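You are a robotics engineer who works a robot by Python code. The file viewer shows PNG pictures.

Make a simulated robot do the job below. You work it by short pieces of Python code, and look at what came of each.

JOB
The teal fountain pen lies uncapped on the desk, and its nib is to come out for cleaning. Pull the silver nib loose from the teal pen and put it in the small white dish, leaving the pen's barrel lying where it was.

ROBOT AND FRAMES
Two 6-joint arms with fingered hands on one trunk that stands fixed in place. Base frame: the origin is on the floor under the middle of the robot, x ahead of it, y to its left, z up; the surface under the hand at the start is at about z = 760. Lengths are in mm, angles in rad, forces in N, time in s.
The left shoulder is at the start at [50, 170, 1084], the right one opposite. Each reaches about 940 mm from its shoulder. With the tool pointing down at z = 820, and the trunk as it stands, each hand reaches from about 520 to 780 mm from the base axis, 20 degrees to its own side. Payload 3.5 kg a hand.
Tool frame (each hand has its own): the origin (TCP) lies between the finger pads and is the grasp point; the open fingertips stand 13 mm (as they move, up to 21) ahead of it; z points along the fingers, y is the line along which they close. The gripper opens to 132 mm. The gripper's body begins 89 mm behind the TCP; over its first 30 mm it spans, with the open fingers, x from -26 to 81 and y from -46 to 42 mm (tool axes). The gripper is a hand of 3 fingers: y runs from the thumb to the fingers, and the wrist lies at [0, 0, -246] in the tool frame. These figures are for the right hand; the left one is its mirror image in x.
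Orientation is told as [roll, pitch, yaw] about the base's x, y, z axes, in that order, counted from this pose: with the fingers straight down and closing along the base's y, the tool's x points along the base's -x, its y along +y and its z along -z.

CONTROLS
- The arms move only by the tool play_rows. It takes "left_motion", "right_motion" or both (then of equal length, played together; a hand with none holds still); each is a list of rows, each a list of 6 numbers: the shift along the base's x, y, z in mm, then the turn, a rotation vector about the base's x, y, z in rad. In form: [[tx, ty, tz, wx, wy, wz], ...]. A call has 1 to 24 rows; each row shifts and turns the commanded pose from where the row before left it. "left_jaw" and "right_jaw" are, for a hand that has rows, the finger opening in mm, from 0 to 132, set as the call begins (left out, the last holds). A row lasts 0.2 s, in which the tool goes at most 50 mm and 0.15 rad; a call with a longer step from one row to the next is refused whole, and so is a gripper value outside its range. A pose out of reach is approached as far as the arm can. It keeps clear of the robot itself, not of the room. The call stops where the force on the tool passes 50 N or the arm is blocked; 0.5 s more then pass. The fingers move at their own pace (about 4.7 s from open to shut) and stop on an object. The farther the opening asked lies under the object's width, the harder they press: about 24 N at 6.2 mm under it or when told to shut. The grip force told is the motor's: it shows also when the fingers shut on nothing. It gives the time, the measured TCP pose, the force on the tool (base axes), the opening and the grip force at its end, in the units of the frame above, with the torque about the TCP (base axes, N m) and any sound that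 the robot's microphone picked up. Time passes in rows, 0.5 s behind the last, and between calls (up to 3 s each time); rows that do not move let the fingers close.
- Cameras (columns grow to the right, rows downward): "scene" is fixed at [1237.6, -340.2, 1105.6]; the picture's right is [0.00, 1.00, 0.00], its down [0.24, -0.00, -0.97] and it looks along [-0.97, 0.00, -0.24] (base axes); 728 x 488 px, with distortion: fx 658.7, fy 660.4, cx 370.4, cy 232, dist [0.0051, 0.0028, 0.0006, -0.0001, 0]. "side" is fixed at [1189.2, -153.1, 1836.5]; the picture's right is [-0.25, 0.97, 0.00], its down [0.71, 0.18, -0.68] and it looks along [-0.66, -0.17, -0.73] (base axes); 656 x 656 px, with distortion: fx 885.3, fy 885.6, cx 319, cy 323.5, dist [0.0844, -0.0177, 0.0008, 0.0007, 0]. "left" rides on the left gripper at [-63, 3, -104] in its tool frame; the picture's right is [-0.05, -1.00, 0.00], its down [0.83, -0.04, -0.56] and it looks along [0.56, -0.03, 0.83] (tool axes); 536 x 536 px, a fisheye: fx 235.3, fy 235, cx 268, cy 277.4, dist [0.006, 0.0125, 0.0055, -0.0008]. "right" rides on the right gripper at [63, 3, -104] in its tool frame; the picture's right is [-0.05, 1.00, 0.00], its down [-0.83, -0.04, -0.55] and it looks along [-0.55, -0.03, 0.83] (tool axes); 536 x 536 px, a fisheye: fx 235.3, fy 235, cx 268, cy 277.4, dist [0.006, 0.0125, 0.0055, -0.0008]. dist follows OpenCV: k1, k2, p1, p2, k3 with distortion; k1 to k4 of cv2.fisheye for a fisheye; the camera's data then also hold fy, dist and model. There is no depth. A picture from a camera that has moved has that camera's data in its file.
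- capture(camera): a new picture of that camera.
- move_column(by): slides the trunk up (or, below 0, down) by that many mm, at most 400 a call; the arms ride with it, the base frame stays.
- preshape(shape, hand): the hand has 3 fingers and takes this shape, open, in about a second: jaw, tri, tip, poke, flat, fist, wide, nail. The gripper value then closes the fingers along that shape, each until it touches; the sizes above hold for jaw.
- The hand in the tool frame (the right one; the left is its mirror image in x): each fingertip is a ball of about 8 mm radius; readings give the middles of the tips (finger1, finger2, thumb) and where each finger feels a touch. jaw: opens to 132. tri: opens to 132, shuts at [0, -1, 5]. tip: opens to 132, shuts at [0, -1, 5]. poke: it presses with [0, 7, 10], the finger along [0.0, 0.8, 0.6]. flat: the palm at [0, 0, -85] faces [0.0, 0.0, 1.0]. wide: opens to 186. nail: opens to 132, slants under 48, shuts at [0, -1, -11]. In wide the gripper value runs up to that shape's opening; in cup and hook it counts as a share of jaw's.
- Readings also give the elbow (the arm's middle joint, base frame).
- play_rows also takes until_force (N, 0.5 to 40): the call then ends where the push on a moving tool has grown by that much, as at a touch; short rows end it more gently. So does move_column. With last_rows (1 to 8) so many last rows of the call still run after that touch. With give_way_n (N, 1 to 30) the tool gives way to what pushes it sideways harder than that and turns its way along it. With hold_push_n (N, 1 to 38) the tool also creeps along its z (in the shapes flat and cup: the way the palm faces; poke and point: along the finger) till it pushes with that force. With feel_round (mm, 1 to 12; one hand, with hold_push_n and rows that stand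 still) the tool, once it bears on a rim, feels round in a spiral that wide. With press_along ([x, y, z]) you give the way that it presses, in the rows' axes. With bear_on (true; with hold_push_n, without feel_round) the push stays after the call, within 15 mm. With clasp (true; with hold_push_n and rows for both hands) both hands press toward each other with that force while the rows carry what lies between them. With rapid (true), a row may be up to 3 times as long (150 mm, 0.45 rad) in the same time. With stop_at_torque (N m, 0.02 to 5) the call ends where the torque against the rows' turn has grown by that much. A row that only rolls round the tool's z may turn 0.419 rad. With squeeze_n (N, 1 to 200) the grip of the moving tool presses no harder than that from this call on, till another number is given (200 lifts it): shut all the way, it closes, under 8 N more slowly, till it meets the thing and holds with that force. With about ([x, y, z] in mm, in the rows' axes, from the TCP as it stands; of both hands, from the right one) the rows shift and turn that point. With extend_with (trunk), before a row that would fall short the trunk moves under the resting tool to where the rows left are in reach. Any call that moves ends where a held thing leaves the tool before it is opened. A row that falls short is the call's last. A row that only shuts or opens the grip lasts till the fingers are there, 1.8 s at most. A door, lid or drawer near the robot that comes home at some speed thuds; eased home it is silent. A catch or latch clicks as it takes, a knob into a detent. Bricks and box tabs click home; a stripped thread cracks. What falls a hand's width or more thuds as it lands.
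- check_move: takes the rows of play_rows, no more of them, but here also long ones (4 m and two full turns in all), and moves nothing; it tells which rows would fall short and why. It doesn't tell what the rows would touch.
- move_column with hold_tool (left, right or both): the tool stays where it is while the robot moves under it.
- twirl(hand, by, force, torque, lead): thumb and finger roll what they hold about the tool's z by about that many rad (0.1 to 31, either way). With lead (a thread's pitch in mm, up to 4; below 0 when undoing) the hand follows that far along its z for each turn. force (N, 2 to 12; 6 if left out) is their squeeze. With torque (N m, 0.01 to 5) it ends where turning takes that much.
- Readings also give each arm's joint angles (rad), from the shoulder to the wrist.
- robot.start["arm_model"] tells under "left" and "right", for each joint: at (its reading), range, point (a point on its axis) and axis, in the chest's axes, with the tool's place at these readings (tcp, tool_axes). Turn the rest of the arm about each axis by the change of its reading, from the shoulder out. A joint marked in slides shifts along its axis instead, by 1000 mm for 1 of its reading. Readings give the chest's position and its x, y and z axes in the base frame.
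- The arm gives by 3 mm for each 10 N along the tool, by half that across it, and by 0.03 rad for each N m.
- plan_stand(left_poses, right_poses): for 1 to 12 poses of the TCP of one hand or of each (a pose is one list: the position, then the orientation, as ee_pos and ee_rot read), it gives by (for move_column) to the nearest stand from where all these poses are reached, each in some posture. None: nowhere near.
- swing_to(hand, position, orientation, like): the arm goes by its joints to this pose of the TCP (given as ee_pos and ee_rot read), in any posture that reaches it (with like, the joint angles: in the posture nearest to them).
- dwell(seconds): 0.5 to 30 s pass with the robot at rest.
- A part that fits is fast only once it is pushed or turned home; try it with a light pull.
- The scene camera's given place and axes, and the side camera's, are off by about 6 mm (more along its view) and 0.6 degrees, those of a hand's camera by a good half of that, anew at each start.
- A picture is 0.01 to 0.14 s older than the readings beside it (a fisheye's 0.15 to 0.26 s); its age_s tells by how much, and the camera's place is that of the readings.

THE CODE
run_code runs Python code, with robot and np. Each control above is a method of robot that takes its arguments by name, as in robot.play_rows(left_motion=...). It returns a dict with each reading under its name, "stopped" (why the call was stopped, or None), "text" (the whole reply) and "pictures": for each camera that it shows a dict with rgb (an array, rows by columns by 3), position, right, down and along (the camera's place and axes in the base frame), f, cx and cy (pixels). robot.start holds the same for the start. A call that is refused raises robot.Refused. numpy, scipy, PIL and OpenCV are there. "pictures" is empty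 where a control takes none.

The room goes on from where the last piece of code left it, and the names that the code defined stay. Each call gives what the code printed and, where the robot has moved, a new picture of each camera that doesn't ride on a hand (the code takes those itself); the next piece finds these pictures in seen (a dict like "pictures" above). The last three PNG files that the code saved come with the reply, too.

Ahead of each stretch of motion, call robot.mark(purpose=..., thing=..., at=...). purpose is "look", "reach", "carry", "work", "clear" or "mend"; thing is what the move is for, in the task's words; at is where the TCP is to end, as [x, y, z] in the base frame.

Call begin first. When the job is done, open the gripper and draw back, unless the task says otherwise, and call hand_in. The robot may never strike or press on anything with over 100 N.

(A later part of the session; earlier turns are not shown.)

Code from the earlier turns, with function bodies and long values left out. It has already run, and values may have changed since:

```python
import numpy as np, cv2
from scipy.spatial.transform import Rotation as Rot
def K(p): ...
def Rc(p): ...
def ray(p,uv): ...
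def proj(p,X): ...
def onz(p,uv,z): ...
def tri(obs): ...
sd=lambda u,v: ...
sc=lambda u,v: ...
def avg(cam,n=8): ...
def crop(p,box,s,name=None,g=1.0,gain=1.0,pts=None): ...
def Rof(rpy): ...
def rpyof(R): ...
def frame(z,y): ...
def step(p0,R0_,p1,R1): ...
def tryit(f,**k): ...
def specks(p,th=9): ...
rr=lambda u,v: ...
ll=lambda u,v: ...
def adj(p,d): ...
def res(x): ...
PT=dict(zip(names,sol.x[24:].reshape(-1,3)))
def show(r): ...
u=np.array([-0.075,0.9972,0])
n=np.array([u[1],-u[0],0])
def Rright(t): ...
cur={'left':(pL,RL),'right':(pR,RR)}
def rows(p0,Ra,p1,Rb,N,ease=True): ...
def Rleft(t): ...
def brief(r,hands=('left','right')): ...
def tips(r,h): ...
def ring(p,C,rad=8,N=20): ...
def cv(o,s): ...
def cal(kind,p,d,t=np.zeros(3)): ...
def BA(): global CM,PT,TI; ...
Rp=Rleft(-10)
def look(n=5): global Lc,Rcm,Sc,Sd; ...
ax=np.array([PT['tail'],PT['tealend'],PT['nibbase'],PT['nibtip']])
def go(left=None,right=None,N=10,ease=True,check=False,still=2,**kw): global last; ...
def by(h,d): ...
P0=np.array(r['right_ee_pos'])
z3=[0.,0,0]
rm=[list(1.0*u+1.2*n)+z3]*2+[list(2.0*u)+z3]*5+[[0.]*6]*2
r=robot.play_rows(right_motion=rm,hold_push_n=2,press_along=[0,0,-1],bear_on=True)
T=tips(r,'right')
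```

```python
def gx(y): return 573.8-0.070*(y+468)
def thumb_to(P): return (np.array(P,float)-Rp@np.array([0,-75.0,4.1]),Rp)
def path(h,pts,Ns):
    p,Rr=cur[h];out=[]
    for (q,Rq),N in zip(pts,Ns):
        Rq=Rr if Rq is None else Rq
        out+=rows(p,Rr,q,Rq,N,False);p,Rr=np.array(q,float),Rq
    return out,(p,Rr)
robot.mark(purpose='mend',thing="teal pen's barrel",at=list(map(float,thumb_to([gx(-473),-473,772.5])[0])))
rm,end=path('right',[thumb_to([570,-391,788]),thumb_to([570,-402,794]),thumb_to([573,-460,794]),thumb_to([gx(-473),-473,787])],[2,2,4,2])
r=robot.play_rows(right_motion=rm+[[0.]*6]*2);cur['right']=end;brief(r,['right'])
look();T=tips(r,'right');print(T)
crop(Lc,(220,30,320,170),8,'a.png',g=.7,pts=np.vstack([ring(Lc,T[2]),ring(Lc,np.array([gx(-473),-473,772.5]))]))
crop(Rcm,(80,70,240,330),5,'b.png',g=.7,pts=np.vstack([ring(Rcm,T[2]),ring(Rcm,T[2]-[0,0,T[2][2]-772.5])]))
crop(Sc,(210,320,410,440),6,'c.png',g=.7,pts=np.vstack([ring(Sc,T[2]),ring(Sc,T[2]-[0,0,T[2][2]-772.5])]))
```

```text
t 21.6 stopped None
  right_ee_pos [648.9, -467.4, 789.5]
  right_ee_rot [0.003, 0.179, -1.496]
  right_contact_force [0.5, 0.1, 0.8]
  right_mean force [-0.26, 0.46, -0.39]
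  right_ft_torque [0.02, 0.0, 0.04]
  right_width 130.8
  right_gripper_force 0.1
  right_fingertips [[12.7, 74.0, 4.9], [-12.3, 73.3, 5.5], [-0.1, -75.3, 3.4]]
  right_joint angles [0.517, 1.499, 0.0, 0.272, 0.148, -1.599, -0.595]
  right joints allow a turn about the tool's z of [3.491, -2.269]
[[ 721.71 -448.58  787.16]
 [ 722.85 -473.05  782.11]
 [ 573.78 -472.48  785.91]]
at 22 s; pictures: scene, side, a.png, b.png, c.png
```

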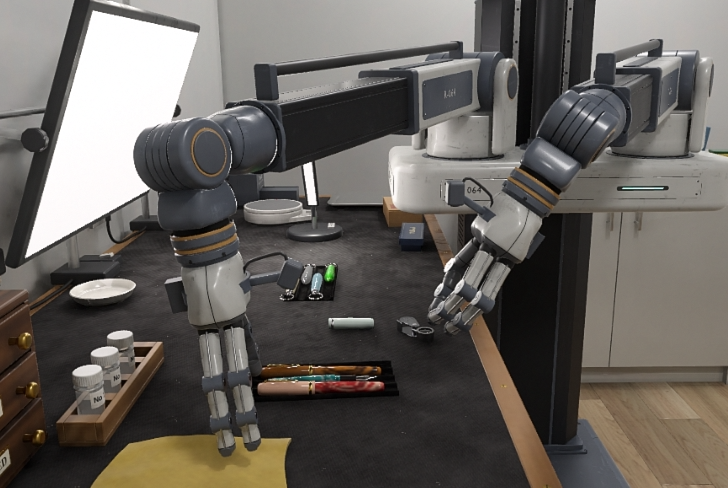

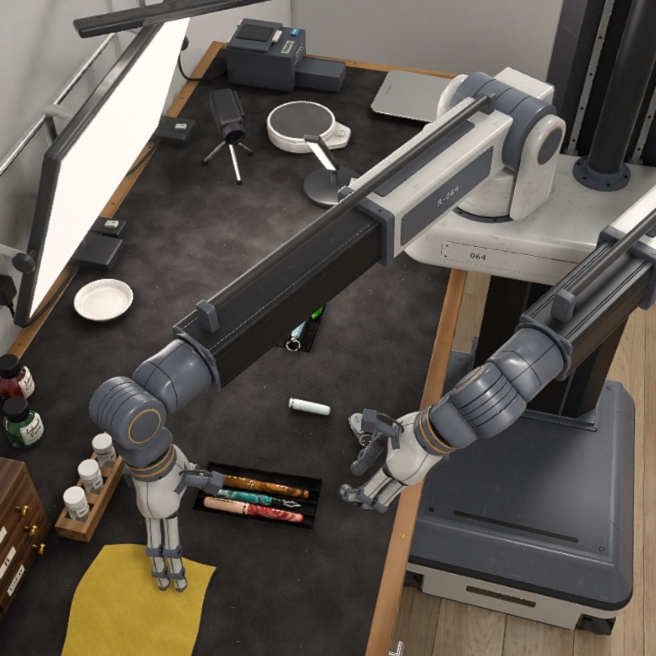

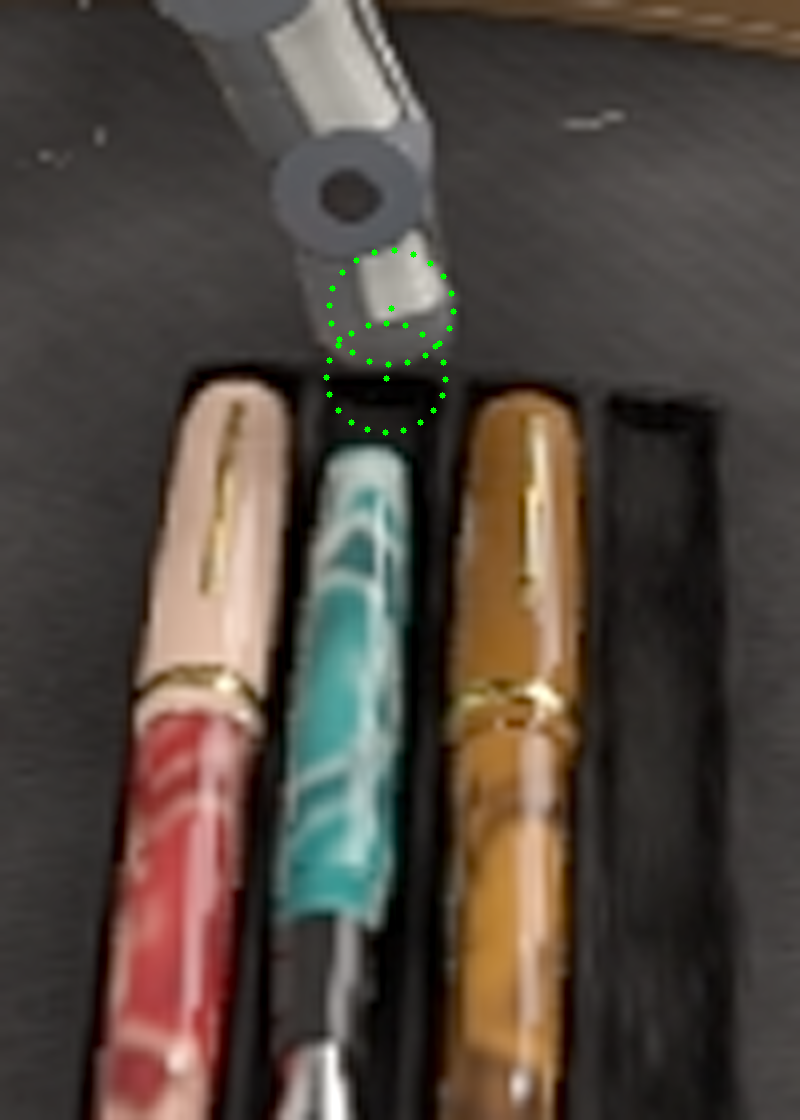

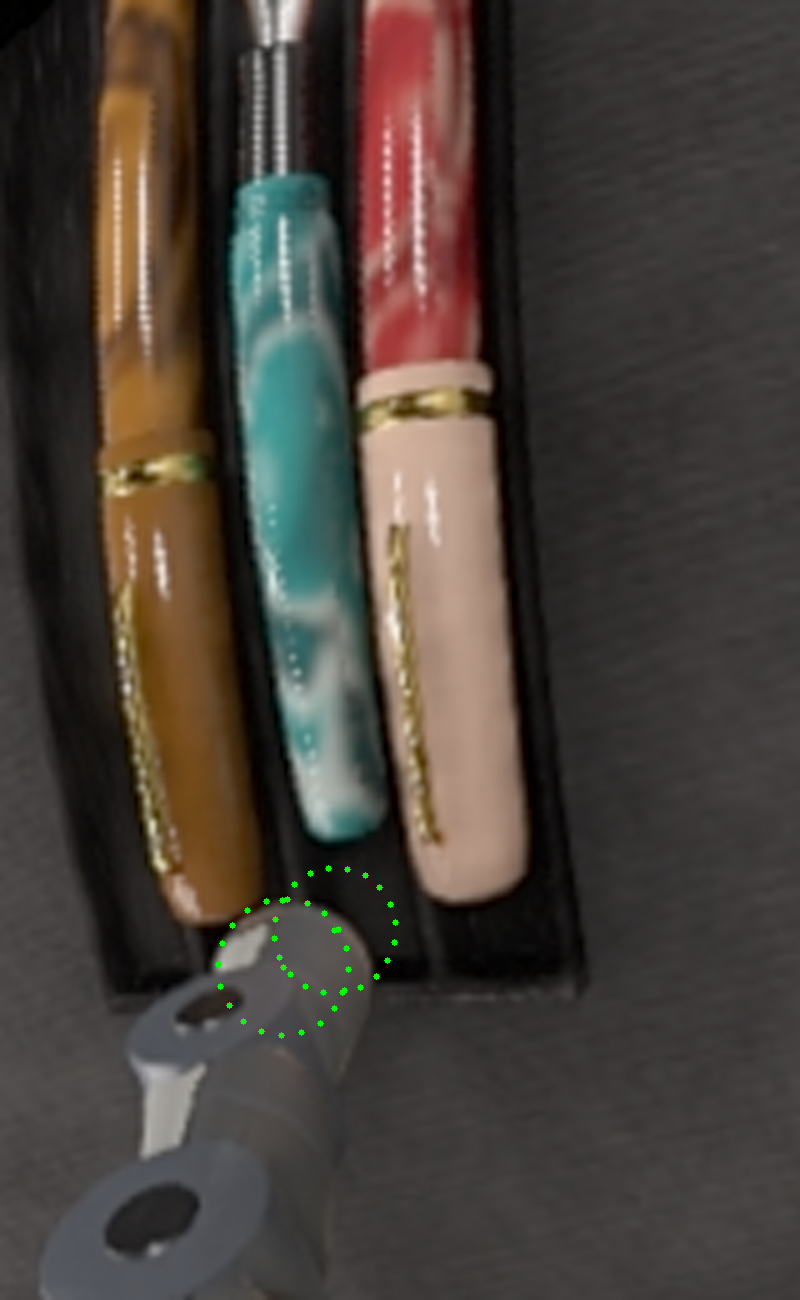

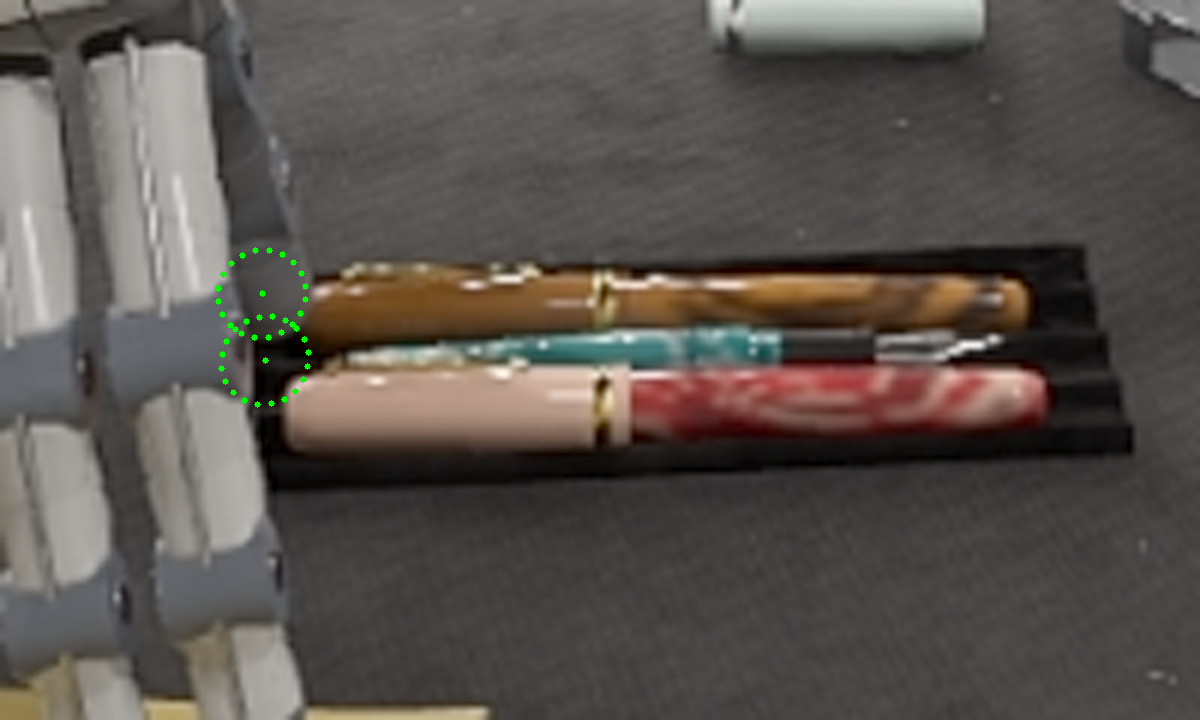

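```python
Rp0=Rp.copy();Rp=Rot.from_rotvec(-np.radians(4)*u).as_matrix()@Rp0
robot.mark(purpose='work',thing="teal pen's barrel",at=list(map(float,thumb_to([gx(-422),-422,773])[0])))
rm,end=path('right',[thumb_to([gx(-472)+.3,-472,778]),thumb_to([gx(-470)+.3,-470,773.5]),thumb_to([gx(-422)+.5,-422,773.3])],[3,2,12])
r=robot.play_rows(right_motion=rm+[[0.]*6]*2,until_force=3);cur['right']=end;brief(r,['right'])
look();T=tips(r,'right');print(T)
crop(Lc,(210,60,330,250),6,'a.png',g=.7,pts=np.vstack([ring(Lc,T[2]),ax,PT['trayBR'],PT['trayFR'],PT['brR'],PT['pkR']]))
crop(Rcm,(80,40,240,330),4,'b.png',g=.7)
crop(Sc,(330,350,450,410),10,'c.png',g=.6)
```

```text
t 25.6 stopped None
  right_ee_pos [644.9, -415.1, 782.3]
  right_ee_rot [0.063, 0.175, -1.48]
  right_contact_force [0.5, -0.2, 0.0]
  right_mean force [-0.68, 0.07, 0.04]
  right_ft_torque [0.0, 0.05, 0.0]
  right_width 130.7
  right_gripper_force 0.1
  right_fingertips [[12.7, 74.0, 4.9], [-12.3, 73.3, 5.5], [-0.1, -75.3, 3.4]]
  right_joint angles [0.463, 1.482, 0.0, 0.232, 0.183, -1.517, -0.559]
  right joints allow a turn about the tool's z of [3.491, -2.443]
[[ 717.62 -395.88  784.28]
 [ 719.18 -420.35  779.3 ]
 [ 570.15 -420.58  774.27]]
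at 26 s; pictures: scene, side, a.png, b.png, c.png
```

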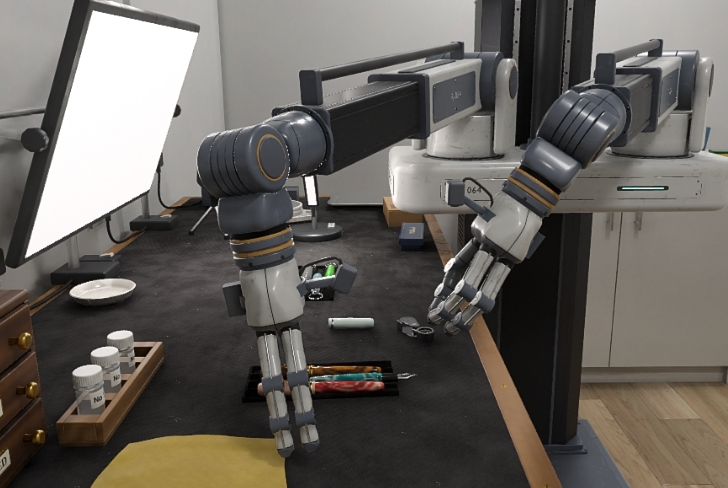

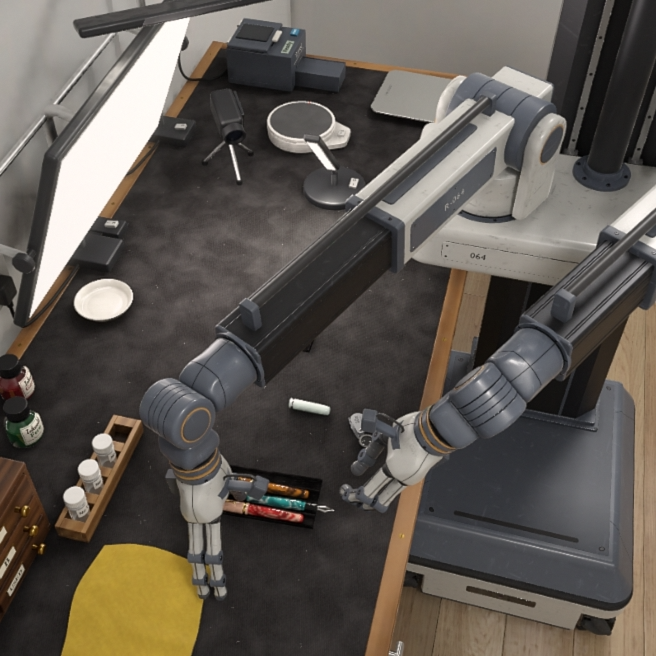

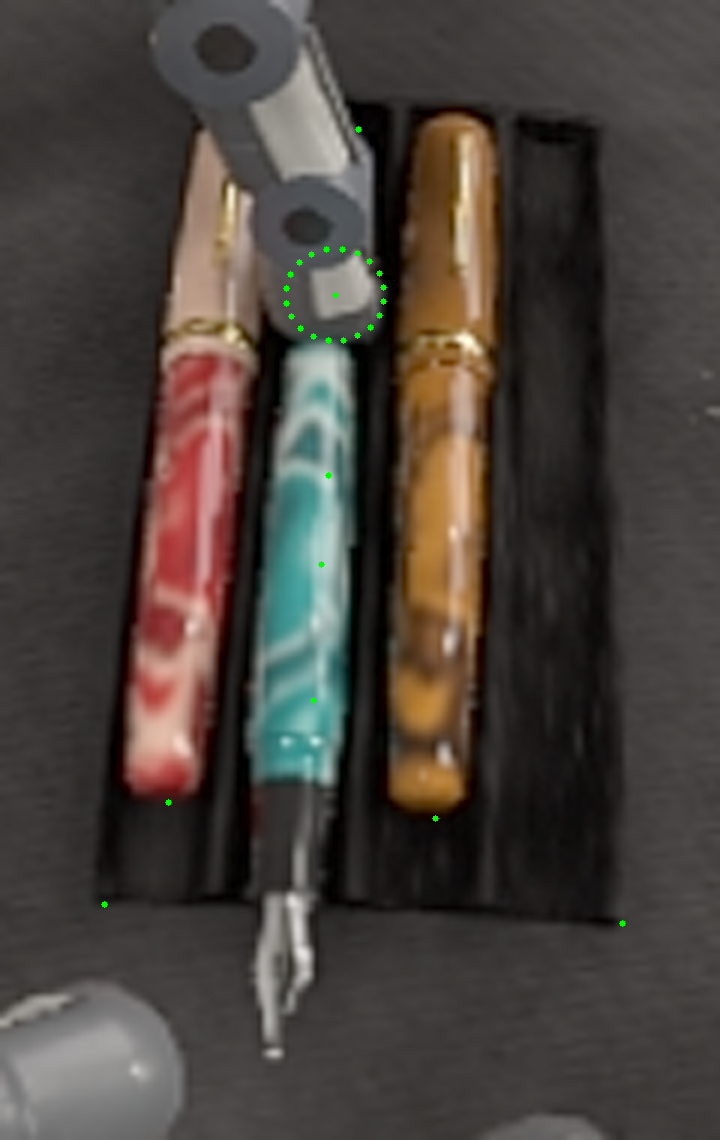

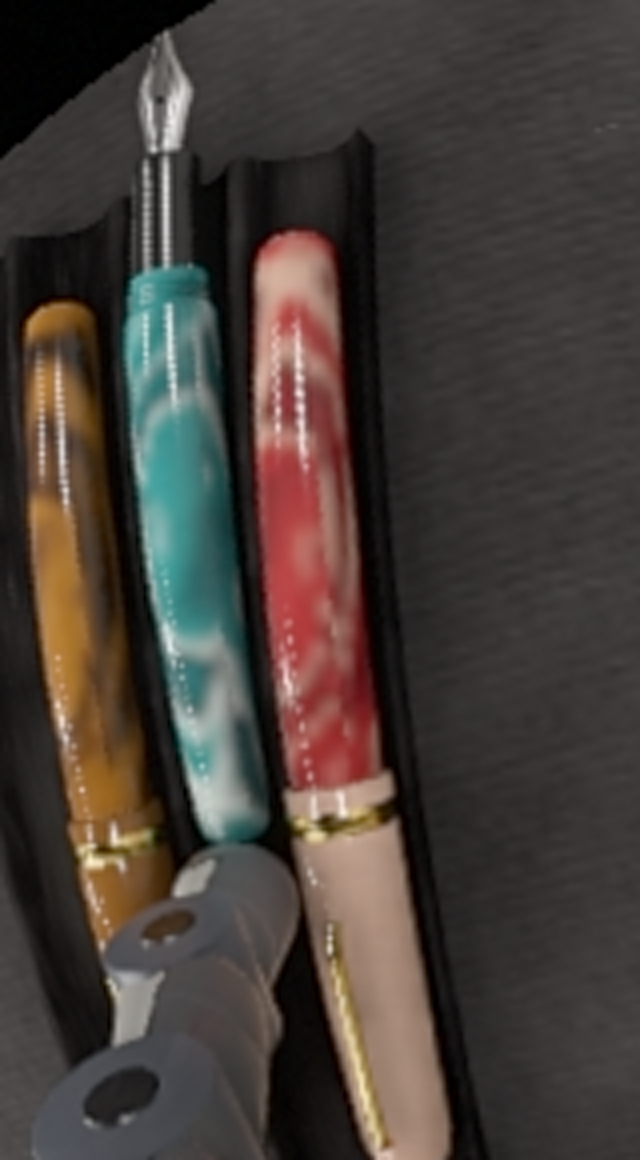

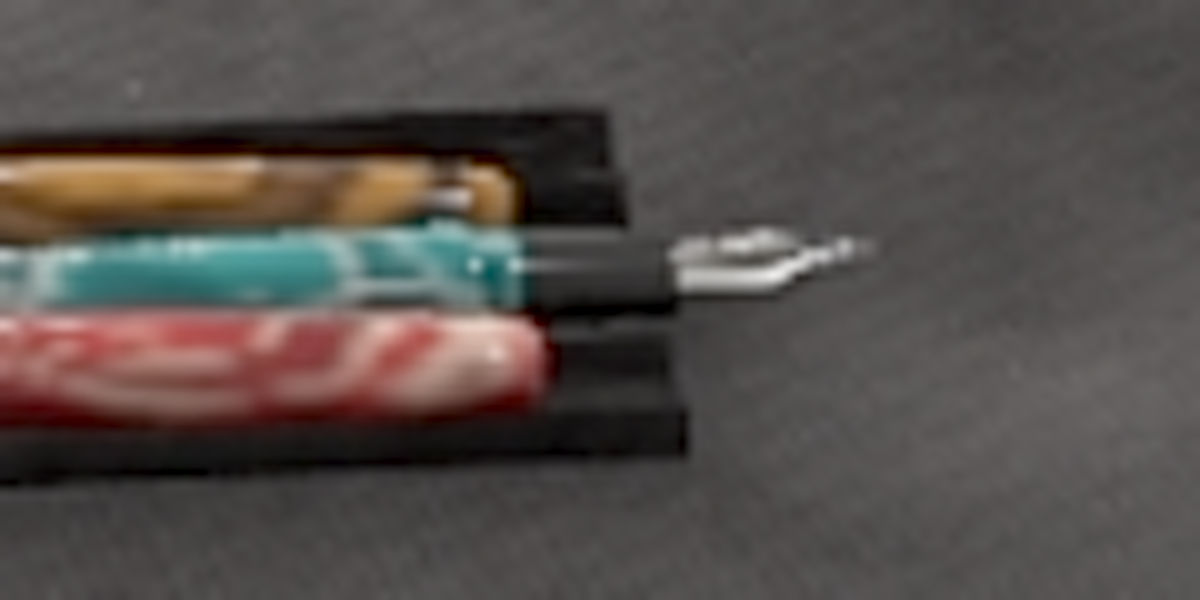

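```python
robot.mark(purpose='reach',thing="teal pen's barrel",at=list(map(float,thumb_to([570.3,-368,782])[0])))
rm,end=path('right',[thumb_to([571,-424,782]),thumb_to([571,-416,790]),thumb_to([570.6,-376,790]),thumb_to([570.6,-369,786.5])],[2,2,3,2])
r=robot.play_rows(right_motion=rm);cur['right']=end;print(tips(r,'right')[2])
r=robot.play_rows(right_motion=[[0,0,-1,0,0,0]]*8,until_force=1.5);brief(r,['right'])
cur['right']=(np.array(r['right_ee_pos']),Rp)
def views():
    look();T=tips(r,'right');print(T)
    crop(Lc,(220,100,320,250),7,'a.png',g=.7,pts=np.vstack([ring(Lc,T[2])]))
    crop(Rcm,(80,90,240,330),5,'b.png',g=.7)
    crop(Sc,(330,350,450,410),10,'c.png',g=.6)
views()
```

```text
[ 570.45 -370.18  786.67]
t 29.8 stopped stopped in row 7 (right hand): the force on the tool changed by as much as was asked; the commanded pose now lies on the row's line, as far along as the tool got
  right_ee_pos [644.2, -364.1, 789.9]
  right_ee_rot [0.064, 0.174, -1.484]
  right_contact_force [0.3, -0.1, 1.3]
  right_ft_torque [-0.02, 0.05, 0.0]
  right_width 131.2
  right_gripper_force 0.1
  right_fingertips [[12.7, 74.0, 4.9], [-12.3, 73.3, 5.5], [-0.1, -75.3, 3.4]]
  right_touch [None, None, [-0.8, -77.8, 12.1]]
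  right_joint angles [0.387, 1.492, 0.0, 0.211, 0.185, -1.515, -0.482]
  right joints allow a turn about the tool's z of [3.491, -2.443]
  stopped in row 7 (right hand) the force on the tool changed by as much as was asked; the commanded pose now lies on the row's line, as far along as the tool got
[[ 717.   -345.18  791.94]
 [ 718.46 -369.66  786.98]
 [ 569.44 -369.28  781.8 ]]
at 30 s; pictures: scene, side, a.png, b.png, c.png
```

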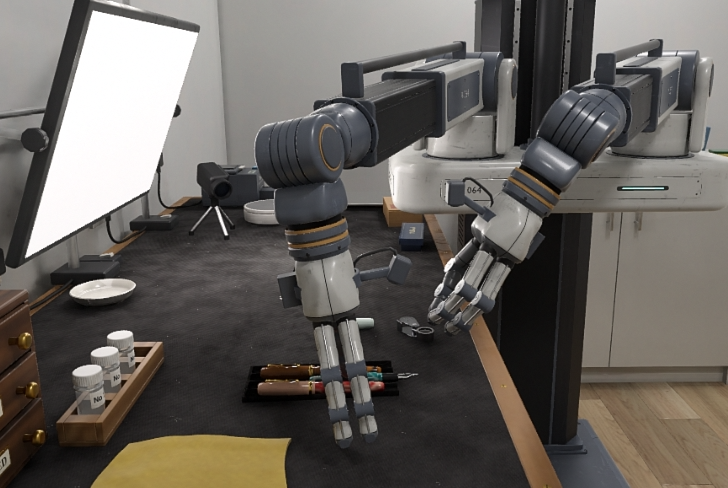

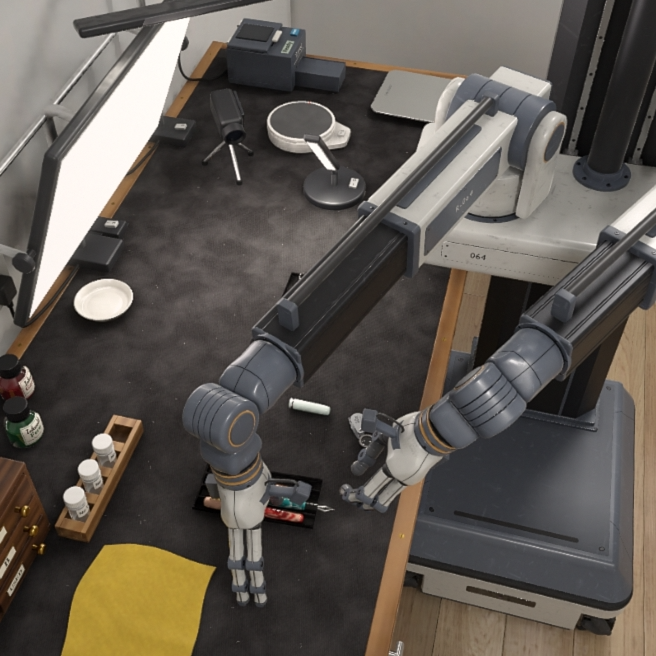

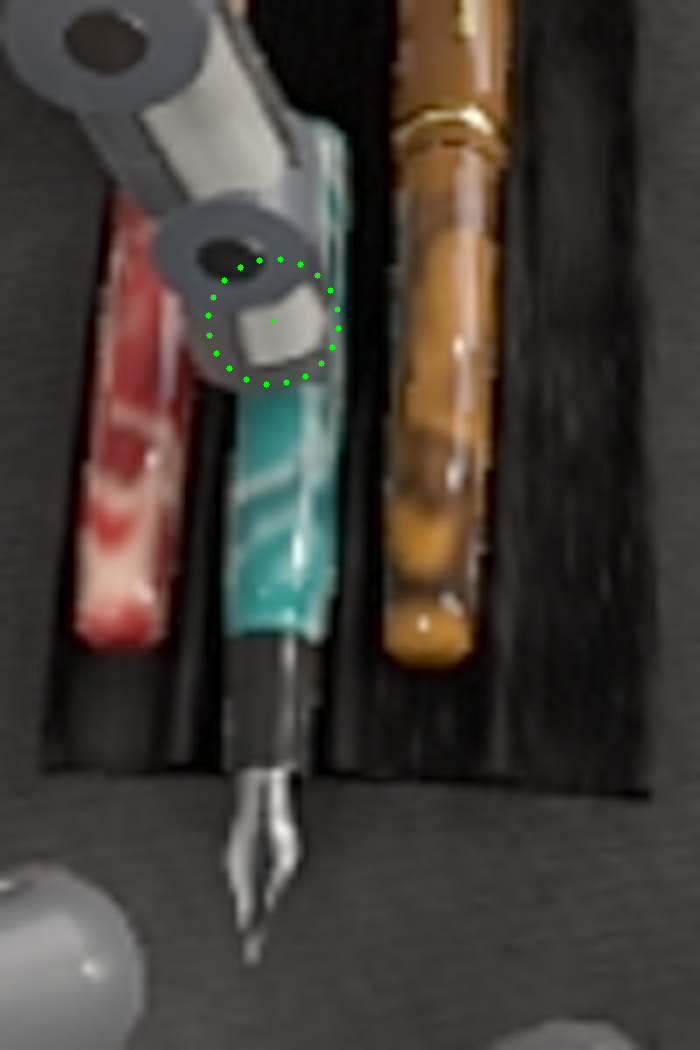

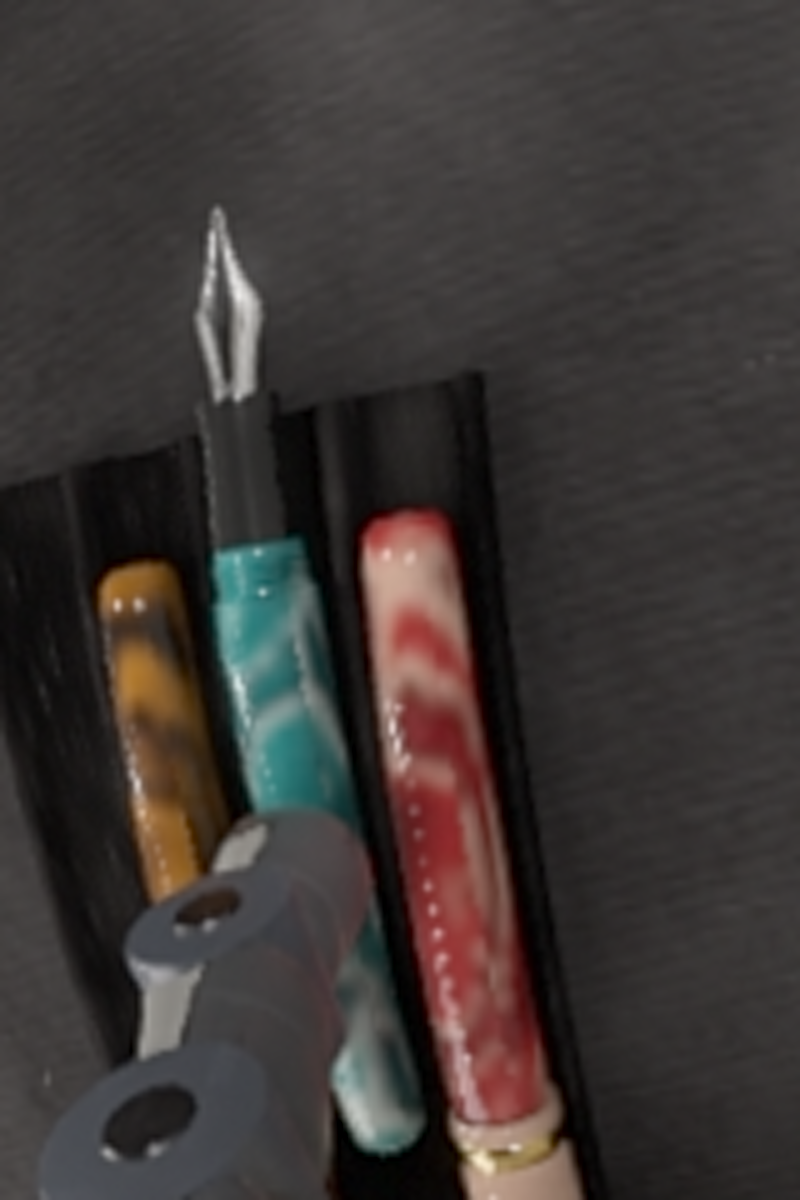

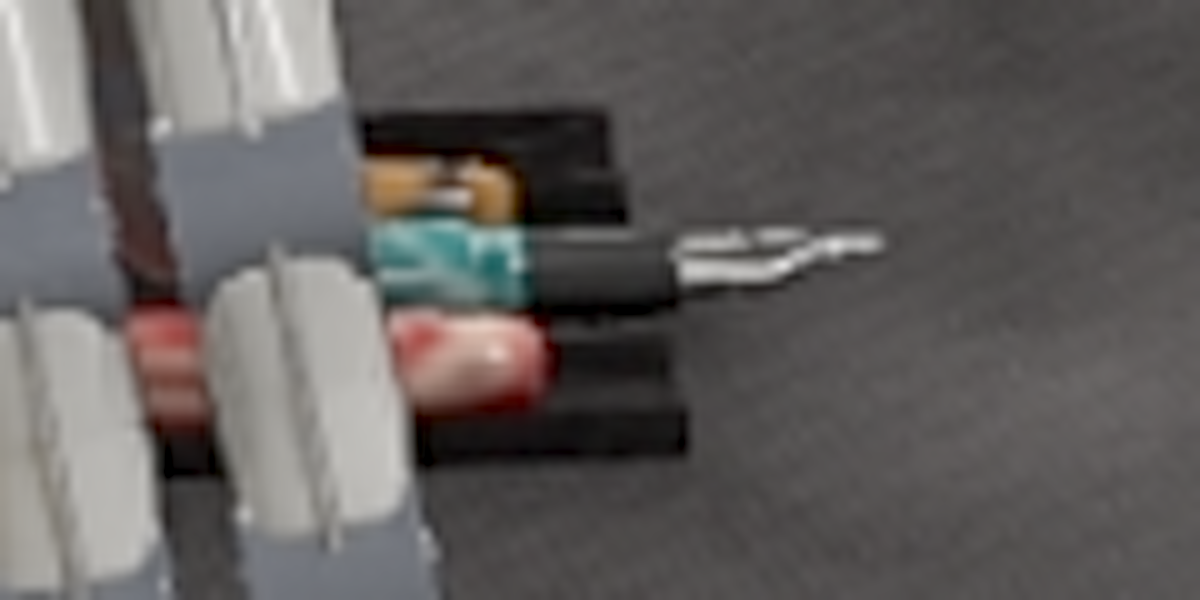

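```python
robot.mark(purpose='work',thing="teal pen's barrel",at=list(map(float,cur['right'][0]+[-2.2,0,-1])))
r=robot.play_rows(right_motion=[list(-0.75*n)+z3]*3+[[0.]*6]*4,hold_push_n=8,press_along=[0,0,-1],bear_on=True);brief(r,['right'])
cur['right']=(np.array(r['right_ee_pos']),Rp)
views()
```

```text
t 31.5 stopped None
  right_ee_pos [643.8, -364.3, 787.2]
  right_ee_rot [0.051, 0.175, -1.485]
  right_contact_force [3.3, 0.4, 9.1]
  right_mean force [2.3, -0.18, 7.02]
  right_still pressing with 8
  right_ft_torque [-0.03, 0.6, 0.0]
  right_width 131.7
  right_gripper_force 0.2
  right_fingertips [[12.7, 74.0, 4.9], [-12.3, 73.3, 5.5], [-0.1, -75.3, 3.4]]
  right_touch [None, None, [-0.6, -77.8, 11.4]]
  right_joint angles [0.386, 1.489, 0.0, 0.213, 0.18, -1.522, -0.48]
  right joints allow a turn about the tool's z of [3.491, -2.443]
[[ 716.59 -345.29  788.31]
 [ 718.03 -369.77  783.33]
 [ 568.95 -369.57  780.06]]
at 32 s; pictures: scene, side, a.png, b.png, c.png
```

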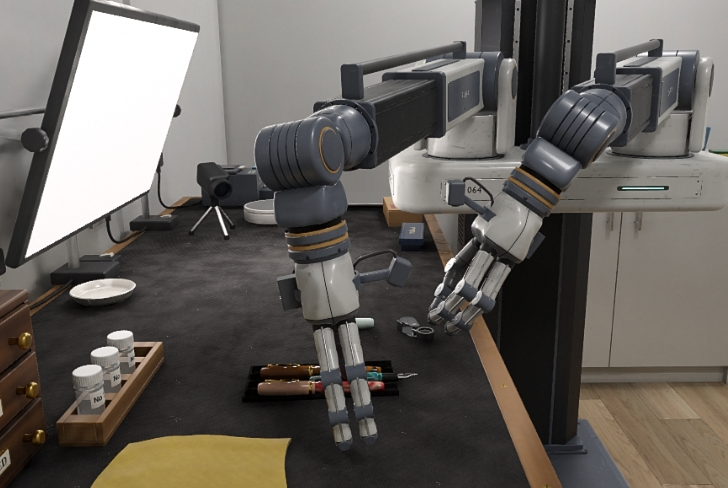

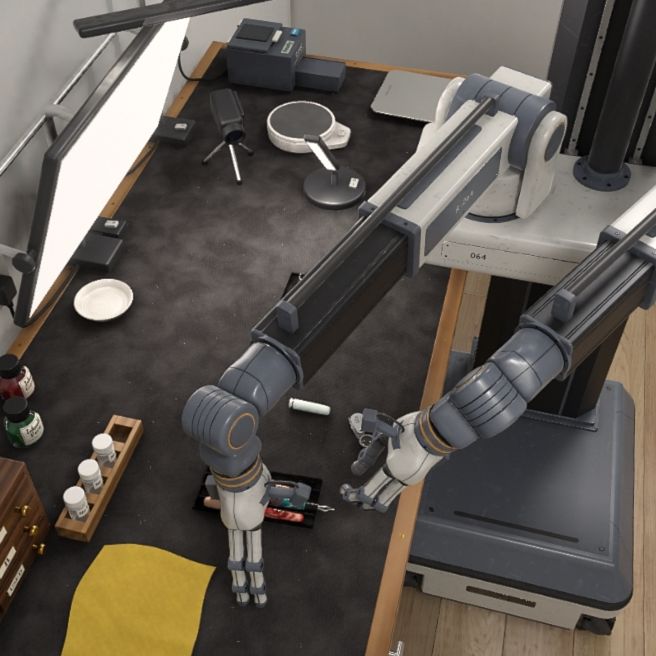

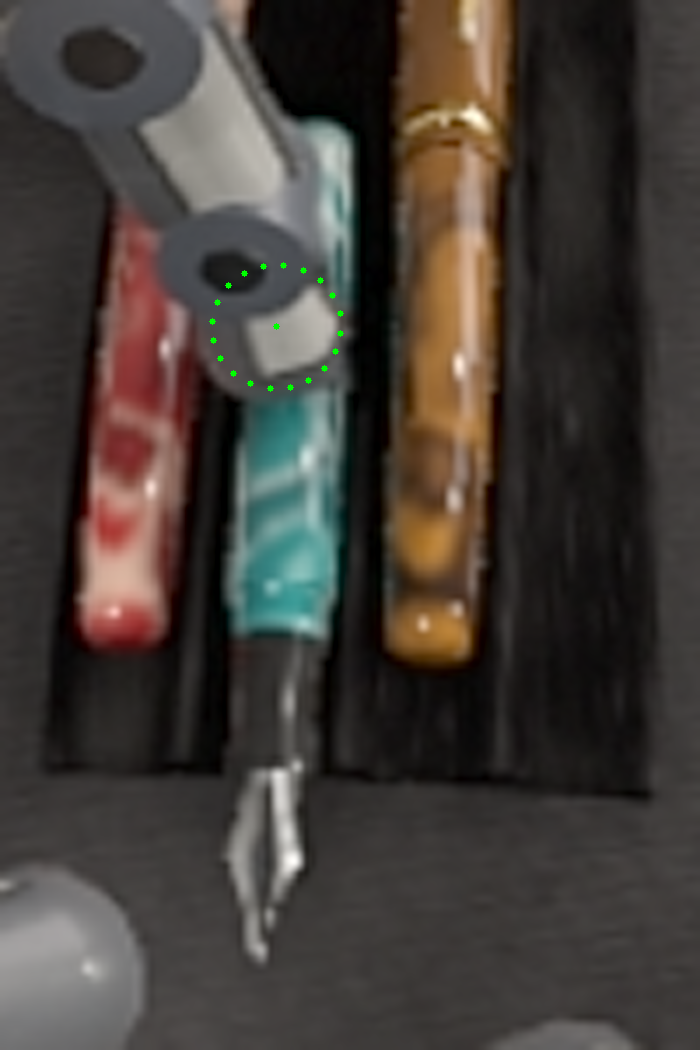

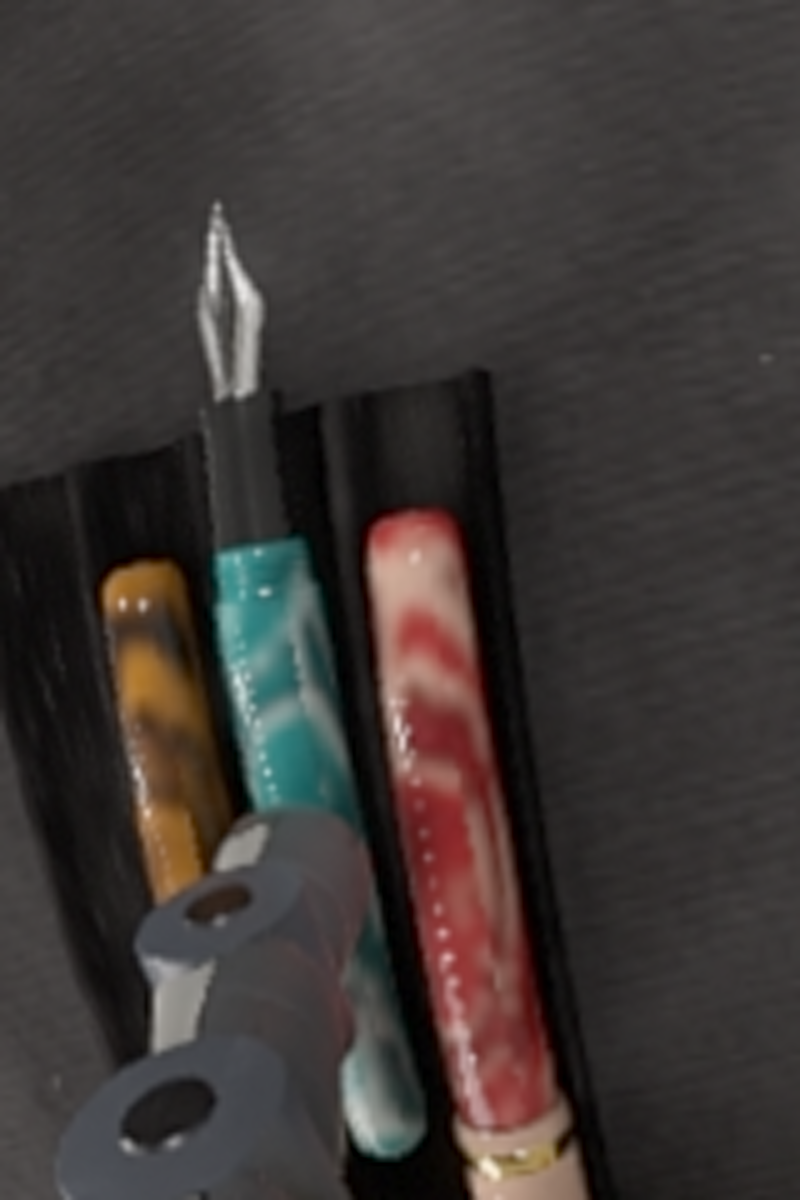

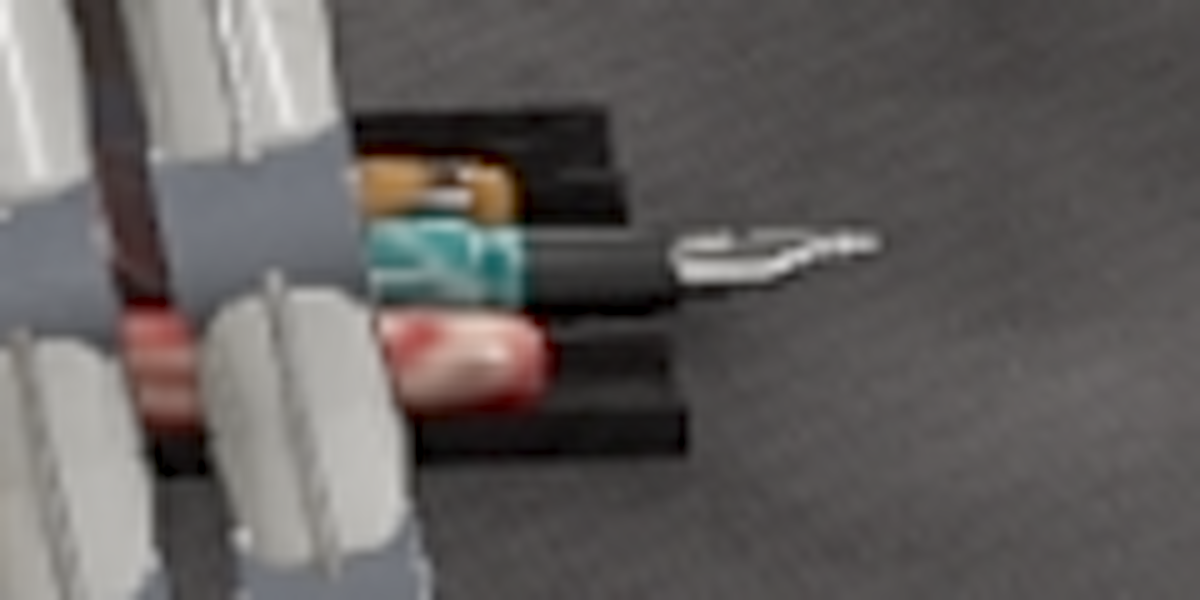

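```python
a=cv((220,100),7);b=cv((80,90),5);c=cv((330,350),10)
NB={}
for k,A_,B_,C_ in [('base',(268,768),(235,398),(677,255)),('tip',(261,964),(217,203),(882,242)),('sh+',(226,858),(264,303),(778,282)),('sh-',(304,860),(198,312),None)]:
    NB[k],e=tri([(Lc,a(*A_)),(Rcm,b(*B_))]+([(Sc,c(*C_))] if C_ else []));print(k,NB[k],e,tri([(Lc,a(*A_)),(Sc,c(*C_))])[0] if C_ else '')
Rg=Rleft(46)@Rot.from_euler('z',32,degrees=True).as_matrix();pc=np.array([6.2,-.5,4.5])
G=NB['base']+9*u;G[2]=771
def pinch_to(P,R=None): R=Rg if R is None else R; return (np.array(P,float)-R@pc,R)
t=pinch_to(G+8*u+[0,0,16]);print(G,t[0]);c_=go(left=t,N=9,check=True);print(c_)
if c_.startswith('every'):
    robot.mark(purpose='reach',thing='silver nib',at=list(map(float,pinch_to(G)[0])))
    r=go(left=t,N=9,left_jaw=14);brief(r)
    look();T=tips(r,'left');print(T)
    pts=lambda p:np.vstack([ring(p,c) for c in T]+list(NB.values()))
    crop(Lc,(190,170,350,330),7,'a.png',g=.7,pts=pts(Lc))
    crop(Rcm,(60,60,220,220),7,'b.png',g=.7,pts=pts(Rcm))
    crop(Sc,(350,320,470,410),10,'c.png',g=.6,pts=pts(Sc))
```

```text
base [ 562.46 -312.92  771.5 ] [0.2, 1.6, 1.8] [ 562.48 -312.    771.99]
tip [ 560.07 -289.2   771.39] [0.1, 1.7, 1.7] [ 560.1  -288.35  772.18]
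sh+ [ 565.85 -301.76  769.69] [0.1, 1.9, 1.9] [ 566.01 -300.75  770.31]
sh- [ 556.61 -303.06  769.25] [0.2, 0.2] 
[ 561.78 -303.94  771.  ] [ 558.37 -296.78  794.1 ]
every row is in reach
left fingertips at the last pose, as now bent (base frame): [[569.0, -311.0, 806.0], [581.0, -296.0, 791.0], [541.0, -291.0, 785.0]]
t 33.8 stopped None
  left_ee_pos [558.1, -292.2, 796.5]
  left_ee_rot [0.506, -0.656, -2.229]
  left_contact_force [0.0, -0.1, -0.6]
  left_mean force [-0.16, 0.14, -0.03]
  left_ft_torque [0.03, -0.03, 0.04]
  left_width 14.3
  left_gripper_force 0.0
  left_fingertips [[-12.0, 15.4, 4.8], [12.0, 15.0, 5.5], [0.6, -16.3, 3.9]]
  left_joint angles [-0.524, 1.368, 0.0, 0.162, 0.784, -0.998, -0.272]
  right_ee_pos [644.0, -365.1, 788.3]
  right_ee_rot [0.05, 0.175, -1.486]
  right_contact_force [1.3, -0.4, 8.6]
  right_mean force [1.72, 0.74, 8.16]
  right_still pressing with 8
  right_ft_torque [-0.04, 0.6, -0.04]
  right_width 131.1
  right_gripper_force 0.0
  right_fingertips [[12.7, 74.0, 4.9], [-12.3, 73.3, 5.5], [-0.1, -75.3, 3.4]]
  right_touch [None, None, [-2.3, -78.1, 10.0]]
  right_joint angles [0.387, 1.487, 0.0, 0.213, 0.178, -1.522, -0.478]
  left joints allow a turn about the tool's z of [2.618, -3.142]
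[[ 566.   -307.81  806.41]
 [ 577.32 -293.15  791.13]
 [ 544.39 -289.72  787.17]]
at 34 s; pictures: scene, side, a.png, b.png, c.png
```

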